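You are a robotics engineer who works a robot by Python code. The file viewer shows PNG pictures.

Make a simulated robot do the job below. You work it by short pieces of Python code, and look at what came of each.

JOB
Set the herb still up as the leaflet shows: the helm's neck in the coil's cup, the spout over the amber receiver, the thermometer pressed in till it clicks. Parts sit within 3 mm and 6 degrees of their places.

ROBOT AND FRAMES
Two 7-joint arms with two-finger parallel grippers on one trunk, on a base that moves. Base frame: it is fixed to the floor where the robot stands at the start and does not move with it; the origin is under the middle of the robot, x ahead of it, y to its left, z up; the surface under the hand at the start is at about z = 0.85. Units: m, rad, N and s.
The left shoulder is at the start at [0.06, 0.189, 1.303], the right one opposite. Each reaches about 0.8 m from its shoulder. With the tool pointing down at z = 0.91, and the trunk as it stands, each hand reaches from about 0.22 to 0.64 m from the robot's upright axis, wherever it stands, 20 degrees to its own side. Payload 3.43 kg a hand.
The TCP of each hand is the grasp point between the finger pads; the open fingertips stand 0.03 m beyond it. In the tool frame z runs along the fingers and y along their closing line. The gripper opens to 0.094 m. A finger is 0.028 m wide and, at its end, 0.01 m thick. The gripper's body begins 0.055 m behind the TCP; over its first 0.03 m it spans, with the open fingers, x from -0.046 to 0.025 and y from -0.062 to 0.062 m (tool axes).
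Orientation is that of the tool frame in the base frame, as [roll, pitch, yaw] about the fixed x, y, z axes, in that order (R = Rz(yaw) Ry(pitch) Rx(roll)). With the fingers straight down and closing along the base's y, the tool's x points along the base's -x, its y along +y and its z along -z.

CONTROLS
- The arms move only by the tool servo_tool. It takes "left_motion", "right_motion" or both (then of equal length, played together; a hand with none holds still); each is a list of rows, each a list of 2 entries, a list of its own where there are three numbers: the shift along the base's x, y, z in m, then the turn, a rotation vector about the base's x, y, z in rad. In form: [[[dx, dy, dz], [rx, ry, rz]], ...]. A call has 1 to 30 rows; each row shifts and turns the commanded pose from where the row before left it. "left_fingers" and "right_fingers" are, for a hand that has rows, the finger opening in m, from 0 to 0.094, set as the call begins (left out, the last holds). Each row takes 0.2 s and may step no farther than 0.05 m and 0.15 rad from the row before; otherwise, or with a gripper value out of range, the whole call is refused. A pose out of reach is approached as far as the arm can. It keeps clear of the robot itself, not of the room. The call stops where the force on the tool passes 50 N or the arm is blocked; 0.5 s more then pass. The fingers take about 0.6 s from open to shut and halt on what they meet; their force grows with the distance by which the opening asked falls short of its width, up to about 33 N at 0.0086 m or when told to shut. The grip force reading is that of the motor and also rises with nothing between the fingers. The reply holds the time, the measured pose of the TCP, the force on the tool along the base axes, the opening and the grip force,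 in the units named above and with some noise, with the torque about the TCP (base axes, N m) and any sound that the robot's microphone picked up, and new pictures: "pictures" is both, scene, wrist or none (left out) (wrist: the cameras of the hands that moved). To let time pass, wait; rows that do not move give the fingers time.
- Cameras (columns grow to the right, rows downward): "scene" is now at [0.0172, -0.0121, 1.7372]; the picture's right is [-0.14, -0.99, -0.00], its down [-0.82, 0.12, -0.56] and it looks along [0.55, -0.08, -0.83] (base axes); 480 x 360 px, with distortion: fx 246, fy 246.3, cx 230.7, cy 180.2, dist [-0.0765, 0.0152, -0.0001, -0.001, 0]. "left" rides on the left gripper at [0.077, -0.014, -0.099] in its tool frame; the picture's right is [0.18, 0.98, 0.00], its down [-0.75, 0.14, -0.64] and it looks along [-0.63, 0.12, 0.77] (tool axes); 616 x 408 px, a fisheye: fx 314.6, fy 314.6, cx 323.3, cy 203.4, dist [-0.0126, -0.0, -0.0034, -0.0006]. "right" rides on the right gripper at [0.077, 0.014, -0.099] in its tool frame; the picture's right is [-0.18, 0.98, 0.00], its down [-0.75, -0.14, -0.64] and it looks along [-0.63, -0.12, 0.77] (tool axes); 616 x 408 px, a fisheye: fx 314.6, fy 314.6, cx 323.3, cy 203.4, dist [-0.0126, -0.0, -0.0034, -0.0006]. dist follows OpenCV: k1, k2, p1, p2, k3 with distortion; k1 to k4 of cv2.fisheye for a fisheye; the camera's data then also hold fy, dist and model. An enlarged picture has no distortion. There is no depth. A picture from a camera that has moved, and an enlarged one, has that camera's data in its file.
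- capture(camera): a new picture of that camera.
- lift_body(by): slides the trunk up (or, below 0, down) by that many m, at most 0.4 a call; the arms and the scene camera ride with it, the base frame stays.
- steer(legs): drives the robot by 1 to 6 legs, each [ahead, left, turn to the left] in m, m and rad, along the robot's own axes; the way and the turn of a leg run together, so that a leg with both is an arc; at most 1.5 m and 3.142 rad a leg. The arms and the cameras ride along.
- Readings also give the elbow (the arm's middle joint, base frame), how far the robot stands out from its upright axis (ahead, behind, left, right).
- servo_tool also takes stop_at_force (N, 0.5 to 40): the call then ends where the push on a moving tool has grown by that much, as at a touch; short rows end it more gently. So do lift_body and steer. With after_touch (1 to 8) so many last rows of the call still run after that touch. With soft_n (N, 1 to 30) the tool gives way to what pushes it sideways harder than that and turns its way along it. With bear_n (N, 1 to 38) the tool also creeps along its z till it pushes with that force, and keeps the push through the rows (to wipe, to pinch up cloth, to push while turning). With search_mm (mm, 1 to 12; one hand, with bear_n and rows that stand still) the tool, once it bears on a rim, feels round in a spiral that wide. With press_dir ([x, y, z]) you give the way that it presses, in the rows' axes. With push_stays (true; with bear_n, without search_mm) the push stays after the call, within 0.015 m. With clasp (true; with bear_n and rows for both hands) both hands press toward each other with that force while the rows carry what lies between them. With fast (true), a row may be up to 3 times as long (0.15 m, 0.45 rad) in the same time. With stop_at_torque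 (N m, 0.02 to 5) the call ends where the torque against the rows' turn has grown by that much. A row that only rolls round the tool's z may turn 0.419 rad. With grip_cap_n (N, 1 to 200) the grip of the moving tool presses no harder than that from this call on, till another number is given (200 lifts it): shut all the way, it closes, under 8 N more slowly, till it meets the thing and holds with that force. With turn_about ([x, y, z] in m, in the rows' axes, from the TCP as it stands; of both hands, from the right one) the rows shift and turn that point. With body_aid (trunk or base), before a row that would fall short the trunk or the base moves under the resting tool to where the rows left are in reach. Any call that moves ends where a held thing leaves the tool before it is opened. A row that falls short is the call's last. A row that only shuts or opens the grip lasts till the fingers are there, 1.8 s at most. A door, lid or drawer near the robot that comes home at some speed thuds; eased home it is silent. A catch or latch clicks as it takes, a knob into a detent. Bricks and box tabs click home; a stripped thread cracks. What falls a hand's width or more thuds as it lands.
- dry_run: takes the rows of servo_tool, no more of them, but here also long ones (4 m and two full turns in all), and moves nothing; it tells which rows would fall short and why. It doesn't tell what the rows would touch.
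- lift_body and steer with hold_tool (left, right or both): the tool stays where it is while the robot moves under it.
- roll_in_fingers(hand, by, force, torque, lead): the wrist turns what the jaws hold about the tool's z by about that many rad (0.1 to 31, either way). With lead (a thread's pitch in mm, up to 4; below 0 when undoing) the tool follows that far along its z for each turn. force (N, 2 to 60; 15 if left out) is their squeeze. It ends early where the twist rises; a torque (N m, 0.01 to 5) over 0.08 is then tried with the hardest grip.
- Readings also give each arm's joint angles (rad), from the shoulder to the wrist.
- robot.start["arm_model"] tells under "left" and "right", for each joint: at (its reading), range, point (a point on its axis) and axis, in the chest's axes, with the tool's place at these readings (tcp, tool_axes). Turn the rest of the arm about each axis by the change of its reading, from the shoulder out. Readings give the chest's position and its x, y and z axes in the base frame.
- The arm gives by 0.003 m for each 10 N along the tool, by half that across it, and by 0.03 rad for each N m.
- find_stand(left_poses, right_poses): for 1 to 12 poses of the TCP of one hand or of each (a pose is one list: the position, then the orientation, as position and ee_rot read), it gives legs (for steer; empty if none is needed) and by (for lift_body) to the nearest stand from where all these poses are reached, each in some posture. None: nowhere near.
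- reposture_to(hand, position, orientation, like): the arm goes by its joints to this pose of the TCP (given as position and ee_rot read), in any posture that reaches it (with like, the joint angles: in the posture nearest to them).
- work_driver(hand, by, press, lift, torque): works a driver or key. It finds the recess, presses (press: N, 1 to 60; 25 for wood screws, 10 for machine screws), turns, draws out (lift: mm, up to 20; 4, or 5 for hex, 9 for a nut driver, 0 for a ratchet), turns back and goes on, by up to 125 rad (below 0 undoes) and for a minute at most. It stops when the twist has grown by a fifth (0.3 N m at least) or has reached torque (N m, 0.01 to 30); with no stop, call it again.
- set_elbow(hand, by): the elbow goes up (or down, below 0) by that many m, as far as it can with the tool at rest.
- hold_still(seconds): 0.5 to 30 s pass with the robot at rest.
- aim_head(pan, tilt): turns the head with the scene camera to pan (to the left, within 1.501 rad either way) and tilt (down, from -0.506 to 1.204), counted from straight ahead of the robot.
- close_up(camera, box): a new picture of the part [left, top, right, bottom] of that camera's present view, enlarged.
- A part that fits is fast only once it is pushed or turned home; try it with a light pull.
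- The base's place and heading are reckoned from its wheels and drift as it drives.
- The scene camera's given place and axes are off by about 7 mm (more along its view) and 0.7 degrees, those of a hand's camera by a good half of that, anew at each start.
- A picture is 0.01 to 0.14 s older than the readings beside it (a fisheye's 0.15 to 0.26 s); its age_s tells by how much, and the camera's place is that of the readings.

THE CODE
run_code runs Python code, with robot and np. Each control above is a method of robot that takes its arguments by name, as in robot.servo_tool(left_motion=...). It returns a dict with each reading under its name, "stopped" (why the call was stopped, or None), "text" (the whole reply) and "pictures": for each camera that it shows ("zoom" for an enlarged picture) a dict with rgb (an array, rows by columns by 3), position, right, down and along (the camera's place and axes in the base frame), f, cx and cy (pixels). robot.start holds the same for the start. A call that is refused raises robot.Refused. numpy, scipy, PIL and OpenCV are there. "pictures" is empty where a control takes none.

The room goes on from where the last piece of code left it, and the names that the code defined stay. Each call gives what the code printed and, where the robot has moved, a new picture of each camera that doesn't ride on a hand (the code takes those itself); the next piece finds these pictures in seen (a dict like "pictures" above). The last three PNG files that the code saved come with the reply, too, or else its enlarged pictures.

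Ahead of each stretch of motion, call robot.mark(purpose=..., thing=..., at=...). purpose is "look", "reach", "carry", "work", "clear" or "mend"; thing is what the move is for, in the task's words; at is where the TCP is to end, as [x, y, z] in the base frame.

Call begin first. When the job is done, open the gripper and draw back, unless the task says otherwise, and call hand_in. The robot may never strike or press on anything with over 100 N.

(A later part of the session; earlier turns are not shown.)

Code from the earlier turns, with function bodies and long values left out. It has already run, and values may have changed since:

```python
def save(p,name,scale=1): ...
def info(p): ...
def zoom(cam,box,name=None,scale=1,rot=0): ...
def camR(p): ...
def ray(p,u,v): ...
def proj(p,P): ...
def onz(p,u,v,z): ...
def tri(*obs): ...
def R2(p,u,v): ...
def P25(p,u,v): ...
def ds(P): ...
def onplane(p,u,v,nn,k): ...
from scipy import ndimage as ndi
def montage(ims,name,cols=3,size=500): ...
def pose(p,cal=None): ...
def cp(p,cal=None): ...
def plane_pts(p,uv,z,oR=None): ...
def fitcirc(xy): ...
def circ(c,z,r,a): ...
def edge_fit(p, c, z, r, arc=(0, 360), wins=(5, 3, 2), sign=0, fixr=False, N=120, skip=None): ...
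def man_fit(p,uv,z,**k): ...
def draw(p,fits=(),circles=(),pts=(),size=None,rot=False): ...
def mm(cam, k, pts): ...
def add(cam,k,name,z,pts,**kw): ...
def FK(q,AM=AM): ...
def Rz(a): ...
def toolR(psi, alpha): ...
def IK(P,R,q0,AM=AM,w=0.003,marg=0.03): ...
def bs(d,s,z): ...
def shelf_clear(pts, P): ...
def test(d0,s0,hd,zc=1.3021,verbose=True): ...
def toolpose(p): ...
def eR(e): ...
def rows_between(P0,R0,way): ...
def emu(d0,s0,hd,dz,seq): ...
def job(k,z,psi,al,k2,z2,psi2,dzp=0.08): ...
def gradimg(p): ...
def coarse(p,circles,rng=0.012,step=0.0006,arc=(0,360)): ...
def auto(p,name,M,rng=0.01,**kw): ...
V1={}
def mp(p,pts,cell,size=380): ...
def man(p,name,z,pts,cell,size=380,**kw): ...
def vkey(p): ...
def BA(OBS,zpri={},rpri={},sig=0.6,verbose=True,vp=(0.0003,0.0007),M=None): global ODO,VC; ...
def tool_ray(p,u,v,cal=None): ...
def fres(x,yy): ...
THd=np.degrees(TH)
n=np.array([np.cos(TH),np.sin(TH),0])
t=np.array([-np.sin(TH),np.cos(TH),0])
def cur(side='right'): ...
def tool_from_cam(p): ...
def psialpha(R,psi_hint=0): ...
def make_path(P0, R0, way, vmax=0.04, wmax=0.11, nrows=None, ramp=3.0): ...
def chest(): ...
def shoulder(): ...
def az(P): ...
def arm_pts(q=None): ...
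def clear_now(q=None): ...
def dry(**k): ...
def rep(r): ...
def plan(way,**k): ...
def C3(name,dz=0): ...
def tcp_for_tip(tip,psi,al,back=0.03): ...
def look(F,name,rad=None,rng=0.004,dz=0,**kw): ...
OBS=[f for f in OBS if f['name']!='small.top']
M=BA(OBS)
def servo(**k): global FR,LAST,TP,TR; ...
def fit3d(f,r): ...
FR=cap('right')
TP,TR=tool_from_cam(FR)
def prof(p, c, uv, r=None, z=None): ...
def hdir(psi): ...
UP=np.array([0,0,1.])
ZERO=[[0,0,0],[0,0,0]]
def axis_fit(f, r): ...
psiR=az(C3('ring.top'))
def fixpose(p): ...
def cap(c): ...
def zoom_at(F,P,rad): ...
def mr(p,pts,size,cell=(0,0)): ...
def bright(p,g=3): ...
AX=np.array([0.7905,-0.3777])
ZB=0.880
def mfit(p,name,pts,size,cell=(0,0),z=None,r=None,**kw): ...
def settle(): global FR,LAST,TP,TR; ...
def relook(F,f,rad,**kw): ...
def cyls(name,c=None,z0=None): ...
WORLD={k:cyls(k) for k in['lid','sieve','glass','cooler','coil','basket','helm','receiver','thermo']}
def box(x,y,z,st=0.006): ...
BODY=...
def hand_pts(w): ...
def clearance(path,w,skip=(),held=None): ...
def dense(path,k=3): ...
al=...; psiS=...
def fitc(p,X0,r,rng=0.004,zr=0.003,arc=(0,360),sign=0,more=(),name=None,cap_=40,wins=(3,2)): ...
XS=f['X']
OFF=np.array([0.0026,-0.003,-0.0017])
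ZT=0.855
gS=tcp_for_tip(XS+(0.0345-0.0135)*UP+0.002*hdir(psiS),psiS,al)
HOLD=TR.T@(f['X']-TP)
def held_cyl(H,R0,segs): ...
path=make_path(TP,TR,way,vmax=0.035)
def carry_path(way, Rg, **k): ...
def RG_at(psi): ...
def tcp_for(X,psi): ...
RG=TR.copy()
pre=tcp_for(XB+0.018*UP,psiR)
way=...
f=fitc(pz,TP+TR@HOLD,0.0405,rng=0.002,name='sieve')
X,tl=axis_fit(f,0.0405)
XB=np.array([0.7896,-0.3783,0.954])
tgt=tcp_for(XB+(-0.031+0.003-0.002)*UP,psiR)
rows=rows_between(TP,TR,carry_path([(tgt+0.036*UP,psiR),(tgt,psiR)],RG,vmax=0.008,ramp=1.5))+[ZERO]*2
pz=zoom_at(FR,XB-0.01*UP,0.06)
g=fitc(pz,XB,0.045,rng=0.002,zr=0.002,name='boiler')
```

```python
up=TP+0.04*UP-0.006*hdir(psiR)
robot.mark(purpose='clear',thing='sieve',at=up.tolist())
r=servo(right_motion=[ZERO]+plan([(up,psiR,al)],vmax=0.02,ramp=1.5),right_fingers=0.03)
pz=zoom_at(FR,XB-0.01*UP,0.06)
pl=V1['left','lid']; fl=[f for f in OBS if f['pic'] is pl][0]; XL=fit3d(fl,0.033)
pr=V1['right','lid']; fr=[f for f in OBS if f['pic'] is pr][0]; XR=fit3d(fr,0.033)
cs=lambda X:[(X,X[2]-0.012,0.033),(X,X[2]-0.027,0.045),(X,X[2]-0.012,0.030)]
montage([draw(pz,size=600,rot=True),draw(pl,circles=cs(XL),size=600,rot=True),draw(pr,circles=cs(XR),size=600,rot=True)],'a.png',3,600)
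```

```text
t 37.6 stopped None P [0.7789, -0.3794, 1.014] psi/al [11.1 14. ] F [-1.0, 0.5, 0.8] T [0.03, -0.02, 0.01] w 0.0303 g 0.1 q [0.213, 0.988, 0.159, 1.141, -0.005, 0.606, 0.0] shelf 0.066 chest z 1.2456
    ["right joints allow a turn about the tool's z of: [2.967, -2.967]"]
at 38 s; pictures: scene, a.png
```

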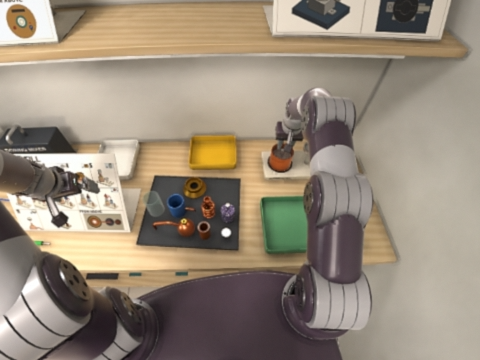

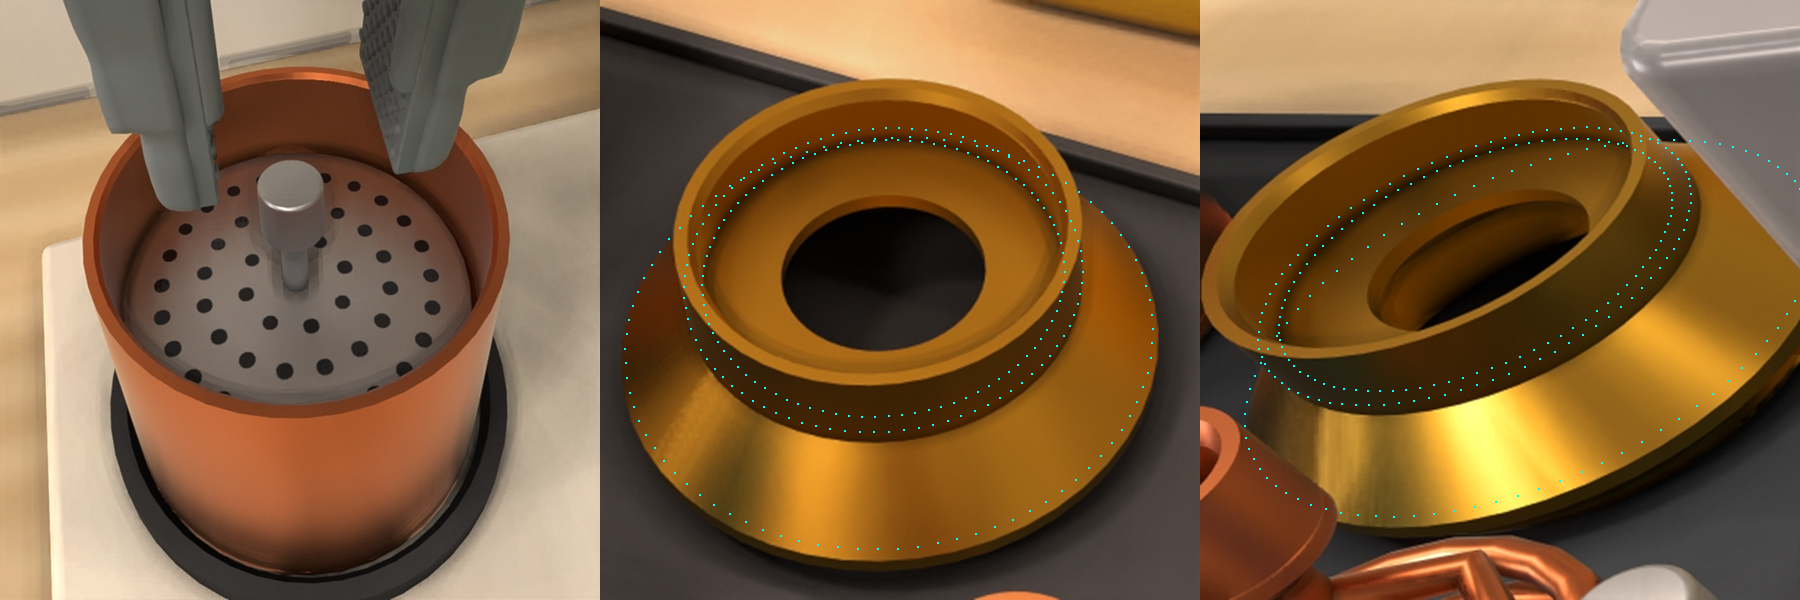

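```python
for k in ['lid','glass','cooler','coil','basket','helm','receiver','thermo']:
    c,z,r_=M[k+'.top']; M[k+'.top']=(c+OFF[:2],z+OFF[2],r_); WORLD[k]=cyls(k)
WORLD['neck']=[('neck',M['helm.top'][0]+u*hdir(THd+86)[:2],0.006,ZT,ZT+0.06) for u in np.arange(0.03,0.121,0.01)]
WORLD['boiler']=cyls('boiler',XB,XB[2]-0.075)+[('k',XB[:2],0.007,0.95,0.961)]
S=C3('lid.top')
for al,dp in[(14,0),(14,-10),(12,0),(12,-10)]:
    psiS=az(S)+dp; gS=tcp_for_tip(S-0.012*UP+0.001*hdir(psiS),psiS,al); print(al,dp,clearance([(gS,toolR(psiS,al))],0.088,skip=['lid']))
al=13; psiS=az(S)-6; gS=tcp_for_tip(S-0.012*UP+0.001*hdir(psiS),psiS,al); preS=gS+0.05*UP-0.006*hdir(psiS)
path=make_path(TP,TR,[(bs(0.585,-0.43,1.015),az(bs(0.585,-0.43,0))-2,al),(bs(0.545,-0.28,0.995),az(bs(0.545,-0.28,0))-5,al),(preS,psiS,al)],vmax=0.04); print(clearance(dense(path),0.088))
rows=rows_between(TP,TR,path)+[ZERO]*2
print(len(rows),dry(right_motion=rows+rows_between(preS,toolR(psiS,al),[(gS,toolR(psiS,al)),(gS+0.1*UP,toolR(psiS,al)),(np.r_[XB[:2],1.035],toolR(psiR,al)),(np.r_[XB[:2],1.0],toolR(psiR,al))])))
```

```text
14 0 {('cooler', 'fing'): 0.014, ('coil', 'body'): 0.019}
14 -10 {('cooler', 'fing'): 0.019, ('coil', 'body'): 0.019}
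12 0 {('cooler', 'fing'): 0.015}
12 -10 {}
{}
15 every row is in reach
at 38 s; pictures: scene
```

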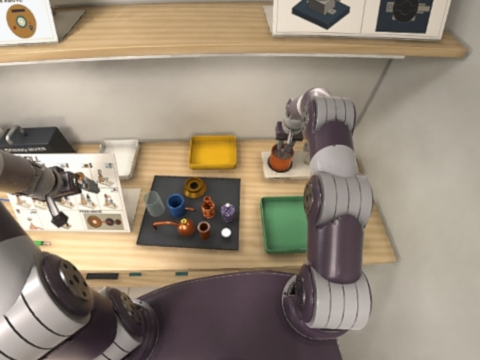

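```python
robot.mark(purpose='reach',thing='lid',at=gS.tolist())
r=servo(right_motion=rows,right_fingers=0.084); print(TP-preS)
pz=zoom_at(FR,S-0.01*UP,0.055); f=fitc(pz,S,0.033,name='lid',more=[(-0.0015,0.030)]); XS=f['X']
draw(pz,[f],size=800,rot=True).save('a.png')
```

```text
t 41.1 stopped None P [0.5797, -0.0777, 0.9636] psi/al [42.7 13.2] F [0.7, -0.1, 0.2] T [0.0, 0.0, 0.0] w 0.0841 g 0.0 q [-0.454, 1.004, 0.25, 1.178, -0.04, 0.478, 0.15] shelf 0.137 chest z 1.2454
    ["right joints allow a turn about the tool's z of: [2.793, -3.142]"]
[ 0.0013 -0.0004  0.0009]
lid [ 0.5877 -0.0688  0.8955] d [0.0007 0.0005 0.    ] rms 0.36 frac 0.98
at 41 s; pictures: scene, a.png
```

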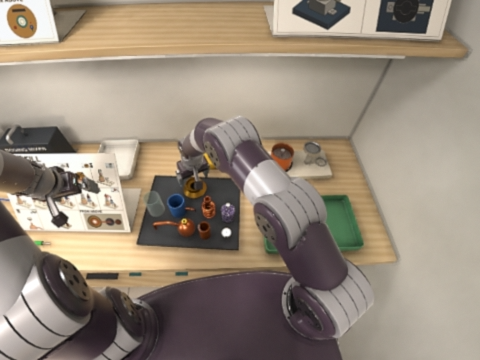

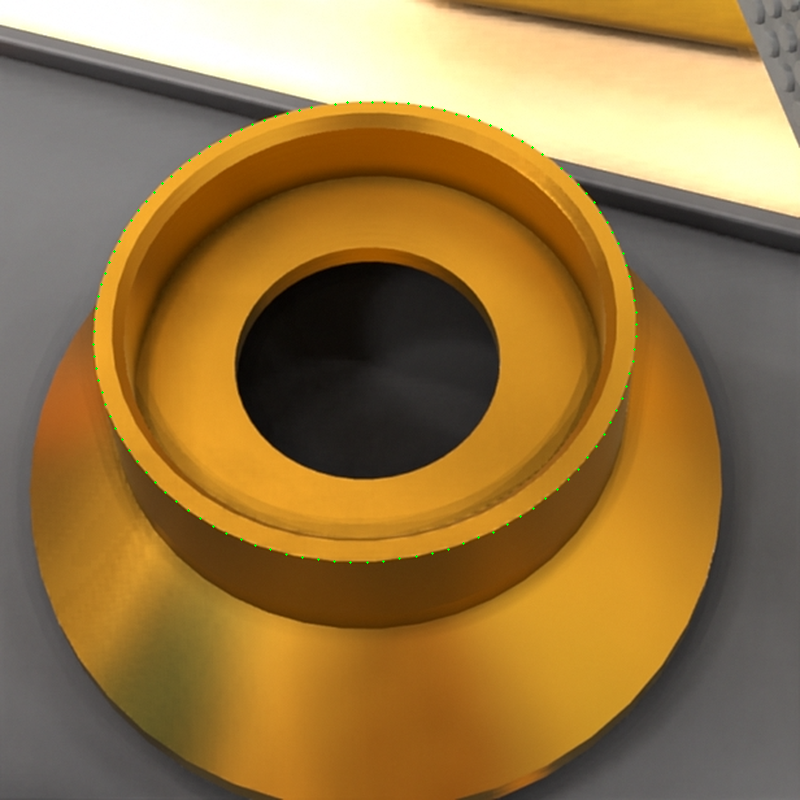

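```python
gS=tcp_for_tip(XS-0.011*UP+0.001*hdir(psiS),psiS,al)
robot.mark(purpose='reach',thing='lid',at=gS.tolist())
r=servo(right_motion=plan([(gS,psiS,al)],vmax=0.014,ramp=2)); print(TP-gS)
r=servo(right_motion=[ZERO],right_fingers=0.0)
pz=zoom_at(FR,XS-0.005*UP,0.05); f=fitc(pz,XS,0.033,rng=0.003,name='lid',more=[(-0.0015,0.030)]); X,tl=axis_fit(f,0.033); print(np.degrees(tl)); HOLD=TR.T@(f['X']-TP); RG=TR.copy(); print(HOLD)
draw(pz,[f],size=700,rot=True).save('a.png')
del WORLD['lid']
pre=tcp_for(XB+(0.040+0.018)*UP,psiR)
way=[(TP+0.04*UP+0.003*n,psiS-1),(bs(0.56,-0.32,1.01),az(bs(0.56,-0.32,0))-3),(pre+0.008*UP-0.025*hdir(psiR)+0.08*t,psiR+7),(pre,psiR)]
path=carry_path(way,RG,vmax=0.035); print(clearance(dense(path),0.066,held=held_cyl(HOLD,TR,[(0.0455,-0.03),(0.041,-0.04),(0.02,-0.04)])))
rows=rows_between(TP,TR,path)+[ZERO]*2; print(len(rows),dry(right_motion=rows+[[[0,0,-0.03],[0,0,0]]]))
```

```text
t 42.6 stopped None P [0.5827, -0.0744, 0.9142] psi/al [42.8 12.8] F [-0.1, -0.1, 0.7] T [-0.01, -0.03, 0.02] w 0.0841 g 0.0 q [-0.457, 1.157, 0.239, 1.063, -0.061, 0.459, 0.171] shelf 0.154 chest z 1.2454
    ["right joints allow a turn about the tool's z of: [2.793, -3.142]"]
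[-0.0008 -0.0017  0.0005]
t 43.6 stopped None P [0.5825, -0.0746, 0.9141] psi/al [42.6 12.7] F [0.3, -0.8, -0.2] T [0.04, -0.01, -0.01] w 0.0652 g 33.4 q [-0.457, 1.157, 0.239, 1.061, -0.063, 0.461, 0.173] shelf 0.154 chest z 1.2454
    ["right joints allow a turn about the tool's z of: [2.793, -3.142]"]
lid [ 0.5872 -0.0703  0.8957] d [-0.0005 -0.0015  0.0002] rms 0.38 frac 0.95
[0.0233 0.0263]
[-0.0021  0.      0.0193]
{('boiler', 'held'): 0.013, ('tray', 'held'): 0.003}
18 every row is in reach
at 44 s; pictures: scene, a.png
```

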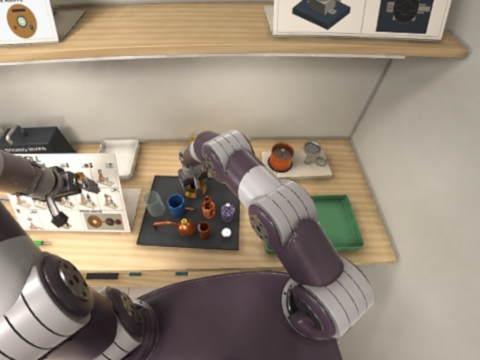

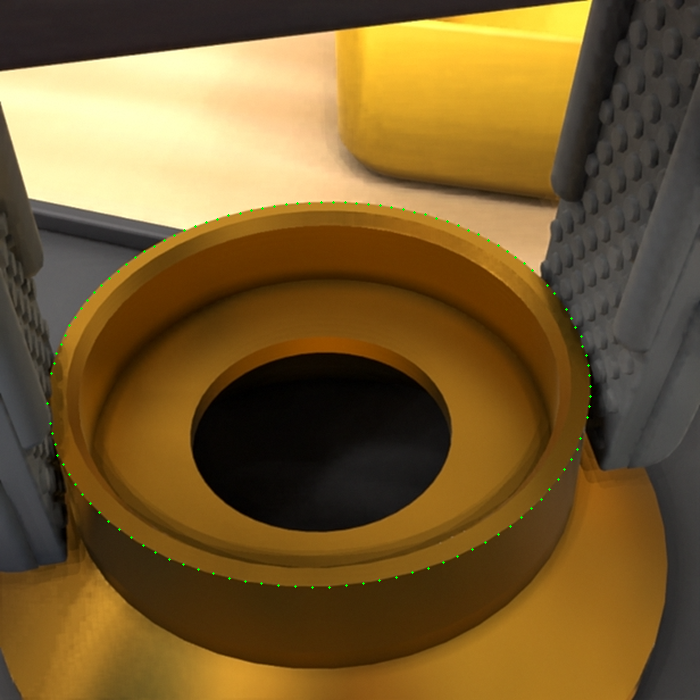

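```python
robot.mark(purpose='carry',thing='lid',at=pre.tolist())
r=servo(right_motion=rows); print(TP-pre)
pz=zoom_at(FR,XB+0.025*UP,0.065); f=fitc(pz,TP+TR@HOLD,0.033,rng=0.002,zr=0.002,name='lid'); X,tl=axis_fit(f,0.033); print(np.degrees(tl))
g=fitc(pz,XB,0.045,rng=0.002,zr=0.002,arc=(-65,65),name='boiler')
draw(pz,[f,g],size=900,rot=True).save('a.png')
```

```text
t 47.9 stopped None P [0.7845, -0.3786, 1.031] psi/al [11.5 12.8] F [0.7, 0.1, -2.7] T [0.0, -0.03, 0.01] w 0.0652 g 33.1 q [0.213, 0.979, 0.171, 1.066, 0.0, 0.698, -0.007] shelf 0.057 chest z 1.245
    ["right joints allow a turn about the tool's z of: [2.967, -2.967]"]
[0.0011 0.0009 0.0006]
lid [ 0.7908 -0.3774  1.0126] d [ 0. -0. -0.] rms 0.33 frac 0.93
[-0.0415  0.0678]
boiler [ 0.7896 -0.377   0.955 ] d [0.     0.0013 0.001 ] rms 0.19 frac 1.00
at 48 s; pictures: scene, a.png
```

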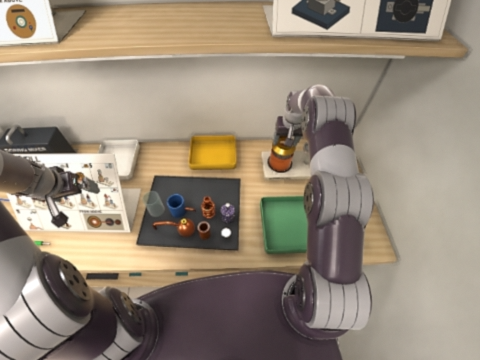

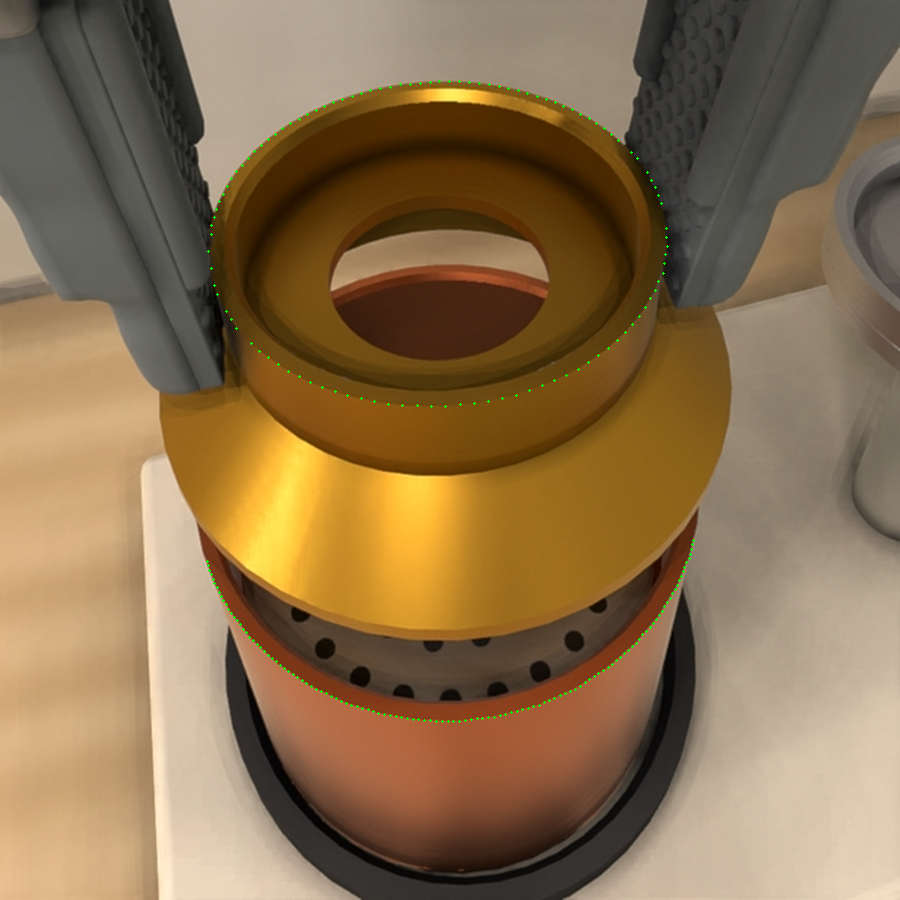

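```python
Xb=g['X']; tgt=tcp_for(Xb+(0.032-0.003)*UP,psiR)
robot.mark(purpose='carry',thing='lid',at=tgt.tolist())
rows=rows_between(TP,TR,carry_path([(tgt+0.018*UP,psiR),(tgt,psiR)],RG,vmax=0.006,ramp=1.5))+[ZERO]*2
r=servo(right_motion=rows,stop_at_force=5); print(TP-tgt,TP+TR@HOLD)
pz=zoom_at(FR,XB+0.01*UP,0.065); f=fitc(pz,TP+TR@HOLD,0.033,rng=0.002,zr=0.002,name='lid'); X,tl=axis_fit(f,0.033); print(np.degrees(tl))
draw(pz,[f],circles=[(AX,ZB,0.052)],size=900,rot=True).save('a.png')
```

```text
t 49.9 stopped stopped in row 8 (right hand): the force on the tool changed by as much as was asked; the commanded pose now lies on the row's line, as far along as the tool got P [0.7842, -0.3764, 1.0052] psi/al [11.6 12.9] F [-0.4, -1.3, -0.6] T [-0.04, -0.03, -0.01] w 0.065 g 32.9 q [0.211, 1.025, 0.188, 1.049, -0.002, 0.654, -0.003] shelf 0.066 chest z 1.245
    ["right joints allow a turn about the tool's z of: [2.967, -2.967]", "stopped in row 8 (right hand): the force on the tool changed by as much as was asked; the commanded pose now lies on the row's line, as far along as the tool got"]
[0.0008 0.0018 0.0028] [ 0.7905 -0.3752  0.9868]
lid [ 0.7905 -0.3753  0.9868] d [ 0.     -0.0001 -0.    ] rms 0.35 frac 0.94
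[0.0151 0.1412]
at 50 s; pictures: scene, a.png
```

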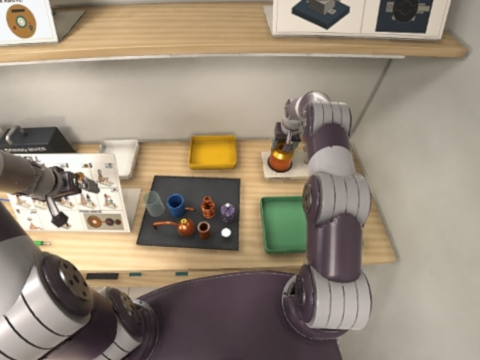

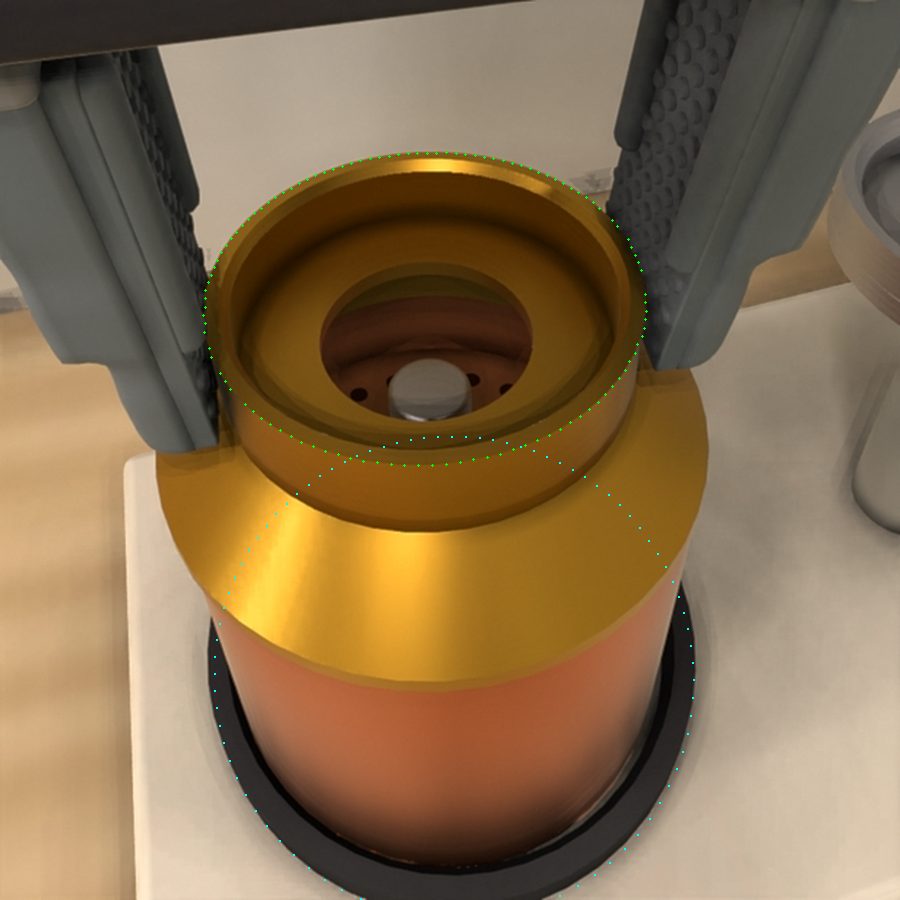

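```python
pr=zoom_at(FR,np.r_[AX,ZB+0.02],0.08)
fr=fitc(pr,np.r_[0.7897,-0.3772,0.8805],0.0518,rng=0.003,zr=0.001,arc=(-60,60),sign=1,name='ring bottom')
fs=edge_fit(pr,fr['X'][:2],fr['X'][2],0.0518,arc=(-60,60),sign=1,fixr=True,wins=(3,2))
def sil(p,c,r,zs,w=10):
    # lateral offset of a vertical cylinder from its two silhouette lines, and its apparent radius
    q=cp(p); o=q['position']; out=[]
    if '_s' not in p: p['_s']=ndi.gaussian_filter(p['rgb'].astype(float),(1,1,0))
    v=np.array(c[:2])-o[:2]; L=np.linalg.norm(v); v/=L; e=np.array([-v[1],v[0]]); px=L/p['f']
    for sg in(1,-1):
        th=np.arcsin(r/L); ds_=np.arange(-0.003,0.003,0.00005); S=np.zeros(len(ds_)-6)
        for z in zs:
            a=sg*th+ds_/L; X=np.c_[o[:2]+np.sqrt(L*L-r*r)*(np.outer(np.cos(a),v)+np.outer(np.sin(a),e)),np.full(len(a),z)]; uv=proj(q,X)
            val=np.stack([ndi.map_coordinates(p['_s'][...,k],[uv[:,1],uv[:,0]],order=1,mode='nearest') for k in range(3)],-1); S+=np.linalg.norm(val[6:]-val[:-6],axis=1)
        out.append(ds_[3:-3][S.argmax()])
    print('lateral %.4f dr %.4f'%((out[0]+out[1])/2,(out[0]-out[1])/2)); return np.array(c[:2])+e*(out[0]+out[1])/2
print('boiler',sil(pr,(0.79,-0.377),0.045,np.linspace(0.91,0.94,12)),'lid',f['X'])
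draw(pr,[fr],size=900,rot=True).save('a.png')
```

```text
ring bottom [ 0.7905 -0.3773  0.8805] d [ 0.0008 -0.0001  0.    ] rms 0.16 frac 1.00
lateral 0.0008 dr -0.0002
boiler [ 0.79   -0.3762] lid [ 0.7905 -0.3753  0.9868]
at 50 s; pictures: a.png
```

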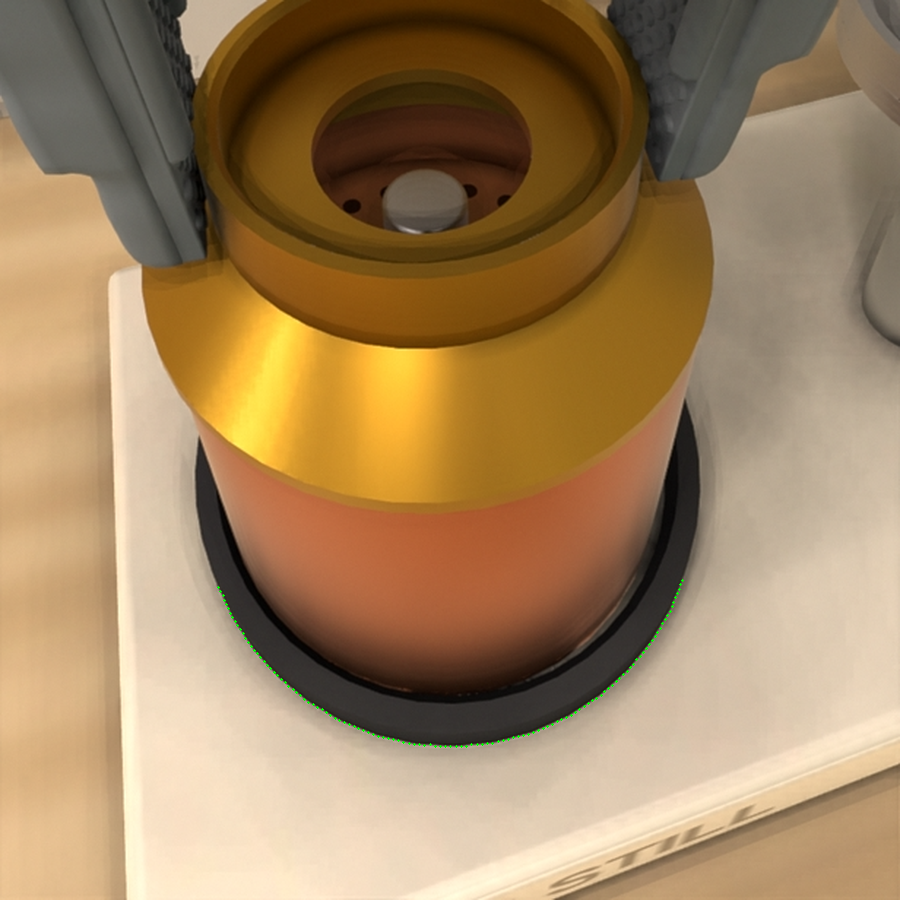

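```python
D=np.array([-0.0015,-0.001,0.0])
_servo=servo
def servo(**k):
    global D
    P0=TP.copy(); rows=k['right_motion']; S_=np.sum([x[0] for x in rows],0); r=_servo(**k)
    if r['stopped'] is None: D=D+P0+S_-TP
    else:
        last=[np.array(x[0]) for x in rows if np.linalg.norm(x[0])>1e-6][-1]; u=last/np.linalg.norm(last); D=D+P0+S_-TP; D=D-u*(D@u)
    print('   D',D); return r
robot.mark(purpose='carry',thing='lid',at=(TP+[0,-0.0022,0]).tolist())
r=servo(right_motion=[[[0.0002,-0.0012,0],[0,0,0]],[[0.0001,-0.0008,0],[0,0,0]],ZERO,ZERO])
pr=zoom_at(FR,np.r_[AX,ZB+0.02],0.08)
fr=fitc(pr,fr['X'],0.0518,rng=0.002,zr=0.001,arc=(-60,60),sign=1,name='ring bottom')
print('boiler',sil(pr,(0.79,-0.377),0.045,np.linspace(0.91,0.94,12)),'lid',TP+TR@HOLD)
draw(pr,[fr],size=600,rot=True).save('a.png')
```

```text
t 50.8 stopped None P [0.7841, -0.379, 1.0046] psi/al [11.6 12.9] F [-1.0, -0.1, -0.3] T [0.0, -0.03, 0.02] w 0.065 g 32.7 q [0.213, 1.025, 0.187, 1.049, 0.0, 0.654, -0.009] shelf 0.066 chest z 1.245
    ["right joints allow a turn about the tool's z of: [2.967, -2.967]"]
   D [-0.0011 -0.0004  0.0006]
ring bottom [ 0.7898 -0.3789  0.88  ] d [-0.0007 -0.0016 -0.0005] rms 0.15 frac 1.00
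lateral -0.0008 dr 0.0002
boiler [ 0.7901 -0.3778] lid [ 0.7904 -0.3778  0.9862]
at 51 s; pictures: scene, a.png
```

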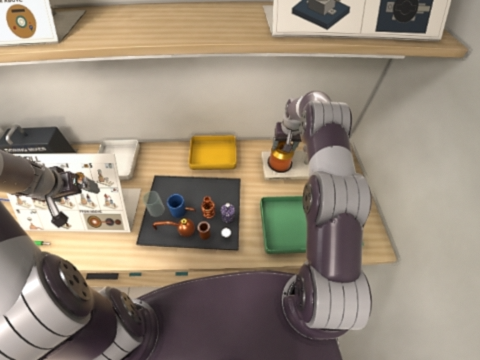

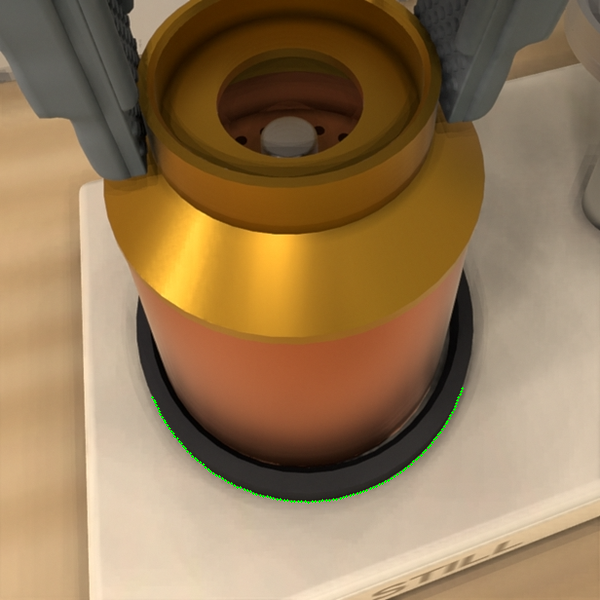

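```python
for q in (g['pic'],f['pic'],pr): print(q['given']-q['position'],q['given'])
```

```text
[-0.0006  0.0005  0.0002] [ 0.6852 -0.3831  1.1097]
[-0.0013 -0.0016  0.0003] [ 0.684  -0.383   1.0838]
[-0.0001  0.0005  0.0003] [ 0.6852 -0.3837  1.0832]
at 51 s; pictures: none, as the robot has not moved
```

```python
def planD(way,**k): return rows_between(TP+D,TR,make_path(TP+D,TR,way,**k))
up=TP+0.035*UP-0.008*hdir(psiR)
robot.mark(purpose='clear',thing='lid',at=up.tolist())
r=servo(right_motion=[ZERO]+plan([(up,psiR,al+2)],vmax=0.02,ramp=1.5),right_fingers=0.082)
XLID=np.array([0.7903,-0.3774,0.9865]); AX=np.array([0.7899,-0.3781])
WORLD['lid']=cyls('lid',XLID,XLID[2]-0.04)
S=C3('glass.top'); al=28; psiS=az(S); gS=tcp_for_tip(S-0.021*UP+0.006*hdir(psiS),psiS,al); preS=gS+0.055*UP-0.015*hdir(psiS)
print(clearance([(gS,toolR(psiS,al))],0.082,skip=['glass']))
mid=[bs(0.57,-0.43,1.045),bs(0.46,-0.21,1.035)]
path=make_path(TP+D,TR,[(mid[0],az(mid[0]),19),(mid[1],az(mid[1]),26),(preS,psiS,al)],vmax=0.042); print(clearance(dense(path),0.082))
rows=rows_between(TP+D,TR,path)+[ZERO]*2
print(len(rows),dry(right_motion=rows+rows_between(preS,toolR(psiS,al),[(gS,toolR(psiS,al)),(gS+0.1*UP,toolR(psiS,al)),(bs(0.53,-0.33,1.08),toolR(az(bs(0.53,-0.33,0)),al)),(np.r_[XB[:2],1.10],toolR(psiR,al)),(np.r_[XB[:2],1.07],toolR(psiR,al))])))
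```

```text
t 52.4 stopped None P [0.7768, -0.3809, 1.0405] psi/al [11.2 14.9] F [0.0, -0.2, -0.4] T [-0.02, 0.06, 0.02] w 0.0821 g 0.0 q [0.215, 0.894, 0.216, 1.155, 0.002, 0.616, -0.005] shelf 0.057 chest z 1.245
    ["right joints allow a turn about the tool's z of: [2.967, -2.967]"]
   D [-0.0016 -0.0001 -0.0003]
{}
{}
18 every row is in reach
at 52 s; pictures: scene
```

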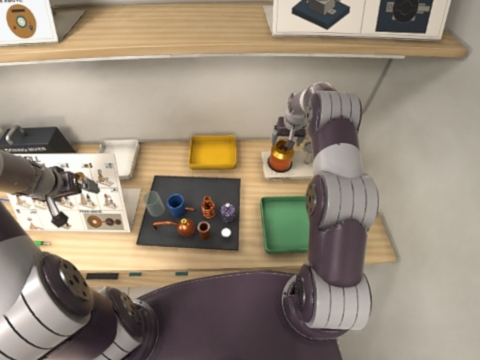

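```python
robot.mark(purpose='reach',thing='glass',at=gS.tolist())
r=servo(right_motion=rows); print(TP-preS); D*=0.6
pz=zoom_at(FR,S-0.01*UP,0.05); f=fitc(pz,S,0.029,name='glass',more=[(0,0.025)]); XS=f['X']
print('inner',edge_fit(pz,XS[:2],XS[2],0.025,wins=(8,3,2))['r'])
ph=zoom_at(FR,C3('helm.top',-0.03)+0.05*t,0.1)
montage([draw(pz,[f],size=800,rot=True),draw(ph,size=800,rot=True)],'a.png',2,800)
```

```text
t 56.7 stopped None P [0.4522, 0.0164, 1.0058] psi/al [65.9 27.9] F [0.1, 0.5, -0.2] T [-0.01, 0.02, -0.01] w 0.0821 g 0.1 q [-0.731, 0.784, 0.401, 1.328, 0.065, 0.14, -0.072] shelf 0.211 chest z 1.2459
    ["right joints allow a turn about the tool's z of: [2.967, -2.967]"]
   D [-0.0007  0.0015  0.0001]
[ 0.0007 -0.0015 -0.0001]
glass [0.4629 0.038  0.9457] d [ 0.0018 -0.0009  0.0003] rms 0.34 frac 0.93
inner 0.025607278669609854
at 57 s; pictures: scene, a.png
```

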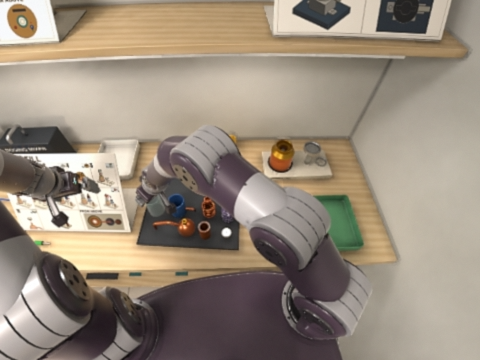

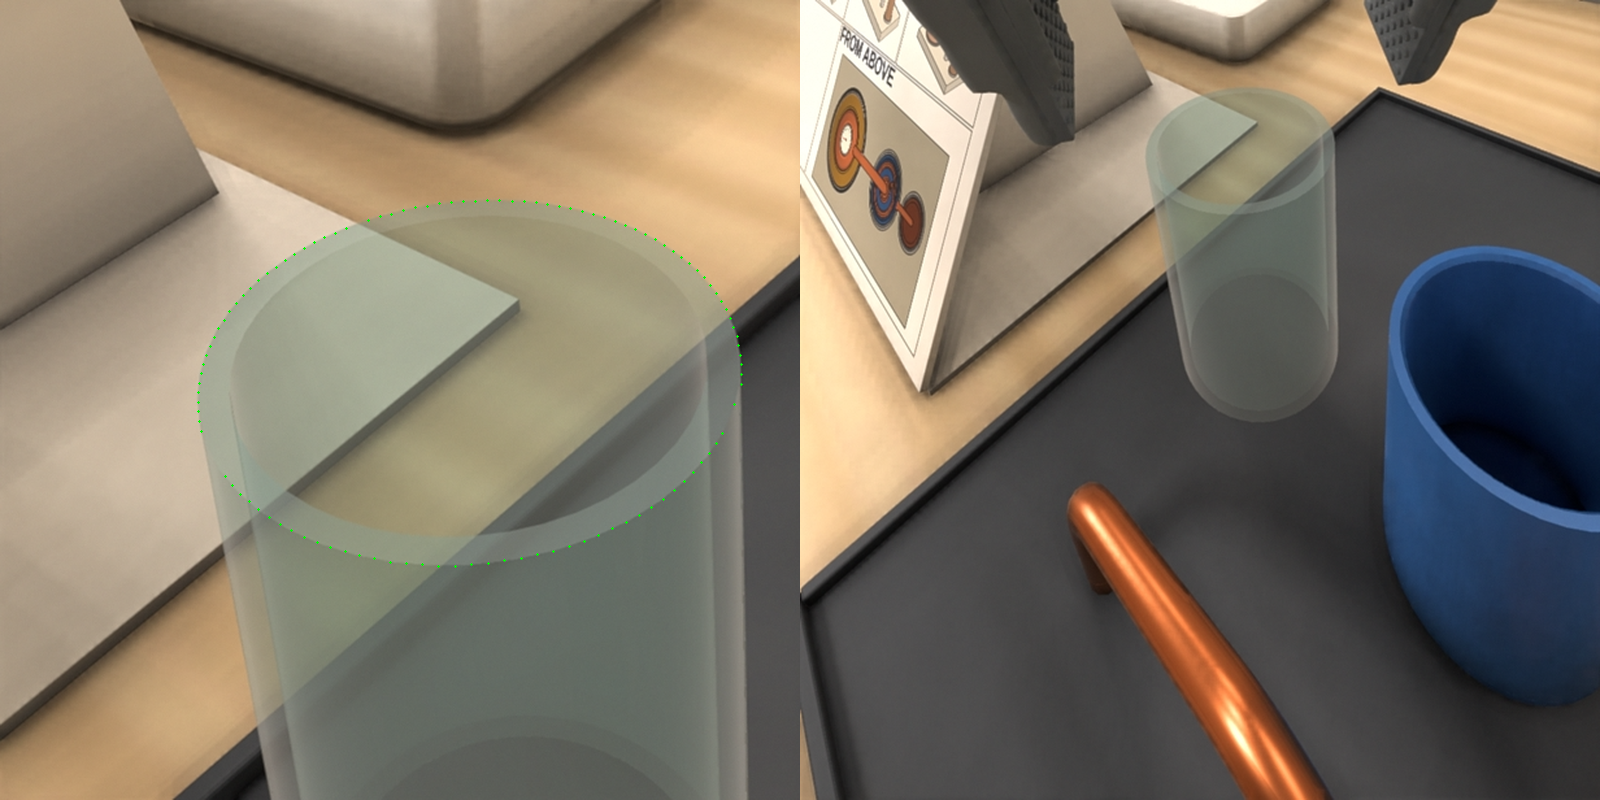

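```python
gS=tcp_for_tip(XS-0.021*UP+0.006*hdir(psiS),psiS,al)
robot.mark(purpose='reach',thing='glass',at=gS.tolist())
r=servo(right_motion=planD([(gS,psiS,al)],vmax=0.016,ramp=2)); print(TP-gS)
r=servo(right_motion=[ZERO],right_fingers=0.0,grip_cap_n=18)
pz=zoom_at(FR,XS-0.02*UP,0.06); f=fitc(pz,XS,0.029,rng=0.003,name='glass',more=[(0,0.0255)]); X,tl=axis_fit(f,0.029); print(np.degrees(tl)); HOLD=TR.T@(f['X']-TP); RG=TR.copy(); print(HOLD)
draw(pz,[f],circles=[(f['X'],f['X'][2]-0.09,0.029)],size=700,rot=True).save('a.png')
del WORLD['glass']
pre=tcp_for(XLID+(0.090+0.012)*UP,psiR)
mid=[bs(0.53,-0.17,1.055),bs(0.585,-0.40,1.10)]
way=[(TP+0.045*UP+0.012*n,psiS-1),(mid[0],az(mid[0])),(mid[1],az(mid[1])),(pre,psiR)]
path=carry_path(way,RG,vmax=0.04); print(clearance(dense(path),0.058,held=held_cyl(HOLD,TR,[(0.029,-0.09),(0.029,-0.06),(0.029,-0.03)])))
rows=rows_between(TP+D,TR,path)+[ZERO]*2; print(len(rows),dry(right_motion=rows+[[[0,0,-0.03],[0,0,0]]]))
```

```text
t 58.2 stopped None P [0.4617, 0.0304, 0.9501] psi/al [65.2 28. ] F [-0.1, -0.6, 0.2] T [0.0, 0.03, 0.0] w 0.0821 g 0.1 q [-0.73, 0.972, 0.38, 1.19, -0.002, 0.108, 0.0] shelf 0.213 chest z 1.2459
    ["right joints allow a turn about the tool's z of: [2.967, -2.967]"]
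   D [-0.0022  0.0003  0.0011]
[ 0.0022 -0.0003 -0.0011]
t 60.1 stopped None P [0.4612, 0.0299, 0.9509] psi/al [65.3 27.9] F [0.4, 0.3, -0.1] T [-0.04, 0.0, -0.01] w 0.0567 g 16.1 q [-0.731, 0.97, 0.38, 1.192, -0.016, 0.11, 0.016] shelf 0.213 chest z 1.2459
    ["right joints allow a turn about the tool's z of: [2.967, -2.967]"]
   D [-0.0017  0.0008  0.0003]
glass [0.465  0.038  0.9461] d [ 0.0021 -0.      0.0005] rms 0.50 frac 0.82
[-0.0019 -0.0831]
[-0.0057 -0.      0.0084]
{('cooler', 'held'): 0.019, ('lid', 'held'): 0.012, ('tray', 'held'): 0.003}
20 every row is in reach
at 60 s; pictures: scene, a.png
```

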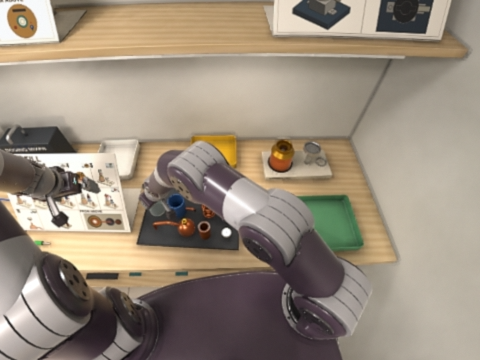

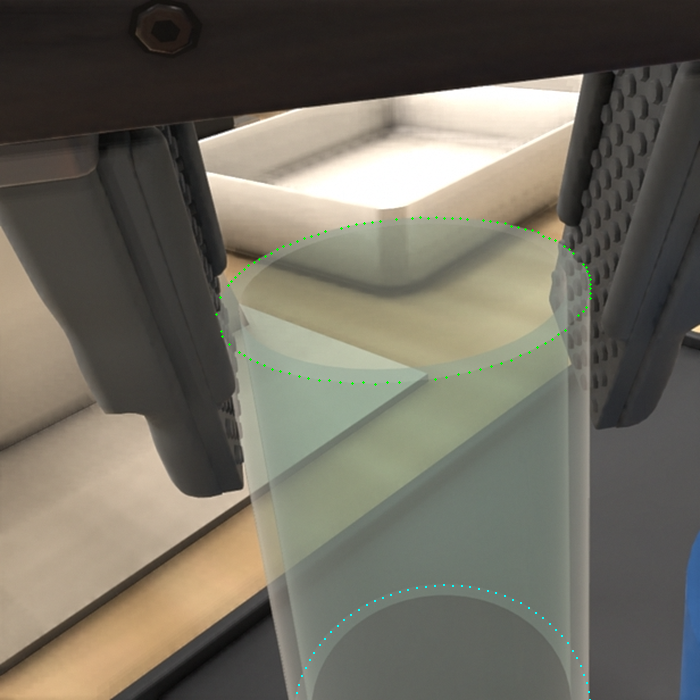

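```python
def shelf_worst(P,R,Lu=0.3215):
    S_=shoulder(); W=P-0.205*R[:,2]; v=W-S_; h=np.hypot(*v[:2]); u=np.r_[v[:2]/h,0]; L=np.linalg.norm(v); Lf=0.2727
    a=np.arccos(np.clip((Lu**2+L*L-Lf**2)/(2*Lu*L),-1,1))+np.arctan2(v[2],h); E=S_+Lu*(np.cos(a)*u+np.sin(a)*UP); best=9
    for A,B,r_ in[(E,E+(W-E)*0.34,0.055),(E,W,0.042),(W,W+(P-W)*0.35,0.042)]:
        for k in np.linspace(0,1,15):
            X=A+(B-A)*k; best=min(best,np.hypot(max(0,0.568-X@n),max(0,1.385-X[2],X[2]-1.43))-r_)
    X=np.r_[BODY,hand_pts(0.09)]@R.T+P; best=min(best,np.hypot(np.maximum(0,0.568-X@n),np.maximum(0,1.385-X[:,2])).min())
    return round(float(best),3)
sw=min(shelf_worst(*x) for x in path); print('shelf',sw)
if sw>0.03:
    robot.mark(purpose='carry',thing='glass',at=pre.tolist())
    r=servo(right_motion=rows); print(TP-pre); D*=0.6
    Xg=TP+TR@HOLD
    pz=zoom_at(FR,XLID+0.0*UP,0.06); g=fitc(pz,XLID,0.033,rng=0.003,zr=0.002,name='lid')
    f=fitc(pz,Xg-0.09*UP,0.029,rng=0.002,zr=0.001,arc=(-85,85),name='glass bottom')
    draw(pz,[f,g],size=900,rot=True).save('a.png')
```

```text
shelf 0.056
t 64.8 stopped None P [0.7813, -0.3778, 1.0928] psi/al [11.3 28.1] F [-0.1, 0.0, -0.3] T [0.03, 0.0, -0.02] w 0.0567 g 15.7 q [0.209, 0.663, 0.326, 1.312, -0.009, 0.349, 0.007] shelf 0.051 chest z 1.2466
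    ["right joints allow a turn about the tool's z of: [2.967, -2.967]"]
   D [ 0.0002 -0.0013  0.0005]
[-0.0002  0.0013 -0.0005]
lid [ 0.7891 -0.376   0.9859] d [-0.0012  0.0014 -0.0006] rms 0.31 frac 0.97
glass bottom [ 0.791  -0.3763  0.9976] d [ 0.0009 -0.0002 -0.0005] rms 0.24 frac 1.00
at 65 s; pictures: scene, a.png
```

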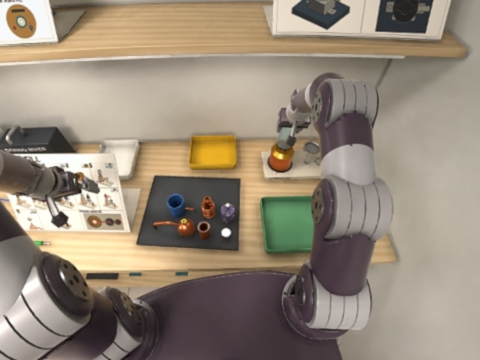

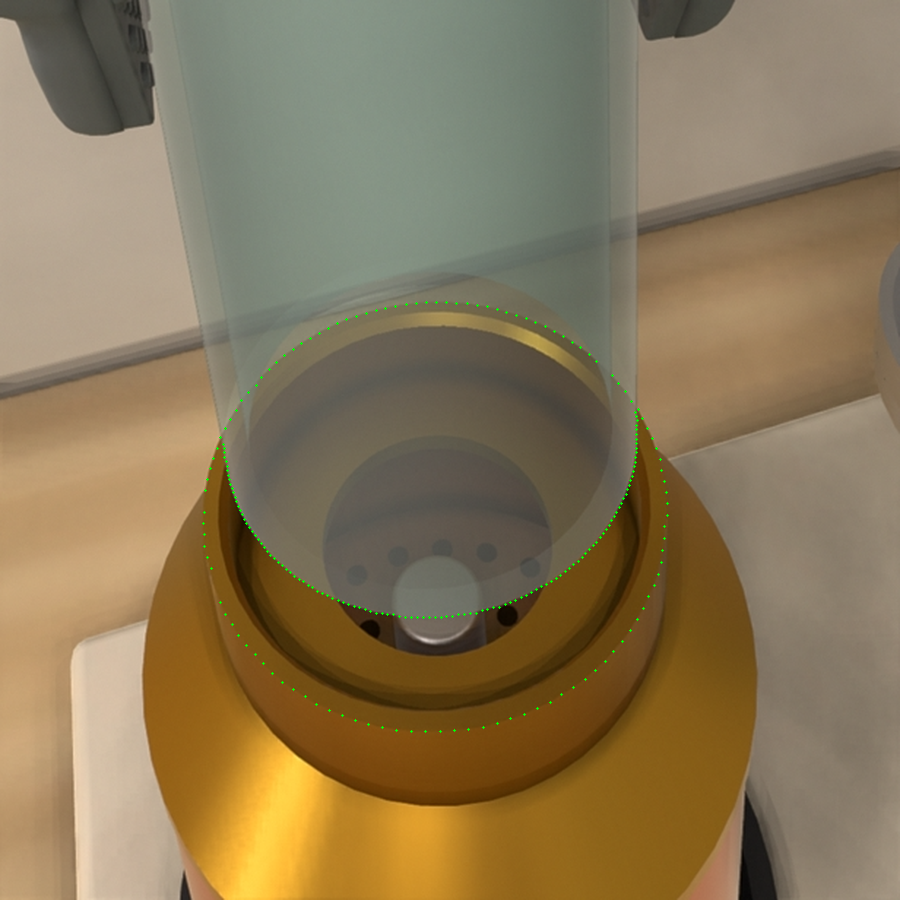

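```python
def lower(delta,psi,first=0.35,F=4,vmax=0.006,thing='',dfac=0.5):
    tgt=TP+np.array(delta); robot.mark(purpose='carry',thing=thing,at=tgt.tolist())
    path=carry_path([(tgt-np.array([0,0,delta[2]])*(1-first),psi),(tgt,psi)],RG,vmax=vmax,ramp=1.5)
    rows=rows_between(TP,TR,path)
    for k in (0,1): rows[k][0]=(np.array(rows[k][0])-D*[1,1,0]*dfac/2).tolist()
    r=servo(right_motion=rows+[ZERO]*2,stop_at_force=F); print('left to go',tgt-TP,'part',TP+TR@HOLD); return r
r=lower([-0.0016,-0.0004,-0.027],psiR,thing='glass',F=3)
Xg=TP+TR@HOLD
pz=zoom_at(FR,XLID+0.0*UP,0.06); g=fitc(pz,XLID,0.033,rng=0.003,zr=0.002,name='lid')
pr=zoom_at(FR,np.r_[AX,ZB+0.02],0.08); fr=fitc(pr,np.r_[AX,0.88],0.0518,rng=0.003,zr=0.001,arc=(-60,60),sign=1,name='ring bottom')
montage([draw(pz,[g],circles=[(Xg,Xg[2]-0.09,0.029)],size=800,rot=True),draw(pr,[fr],size=800,rot=True)],'a.png',2,800)
```

```text
t 66.8 stopped stopped in row 7 (right hand): the force on the tool changed by as much as was asked; the commanded pose now lies on the row's line, as far along as the tool got P [0.7816, -0.378, 1.0693] psi/al [11.3 28. ] F [0.6, 0.3, 0.2] T [-0.04, -0.03, 0.03] w 0.0567 g 15.9 q [0.213, 0.698, 0.346, 1.304, 0.007, 0.302, -0.01] shelf 0.064 chest z 1.2466
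    ["right joints allow a turn about the tool's z of: [2.967, -2.967]", "stopped in row 7 (right hand): the force on the tool changed by as much as was asked; the commanded pose now lies on the row's line, as far along as the tool got"]
   D [-0.0018 -0.0006  0.    ]
left to go [-0.0019 -0.0002 -0.0035] part [ 0.7904 -0.3763  1.0646]
lid [ 0.7908 -0.3771  0.9861] d [ 0.0005  0.0003 -0.0004] rms 0.35 frac 0.97
ring bottom [ 0.7903 -0.3784  0.8796] d [ 0.0004 -0.0003 -0.0004] rms 0.12 frac 0.14
at 67 s; pictures: scene, a.png
```

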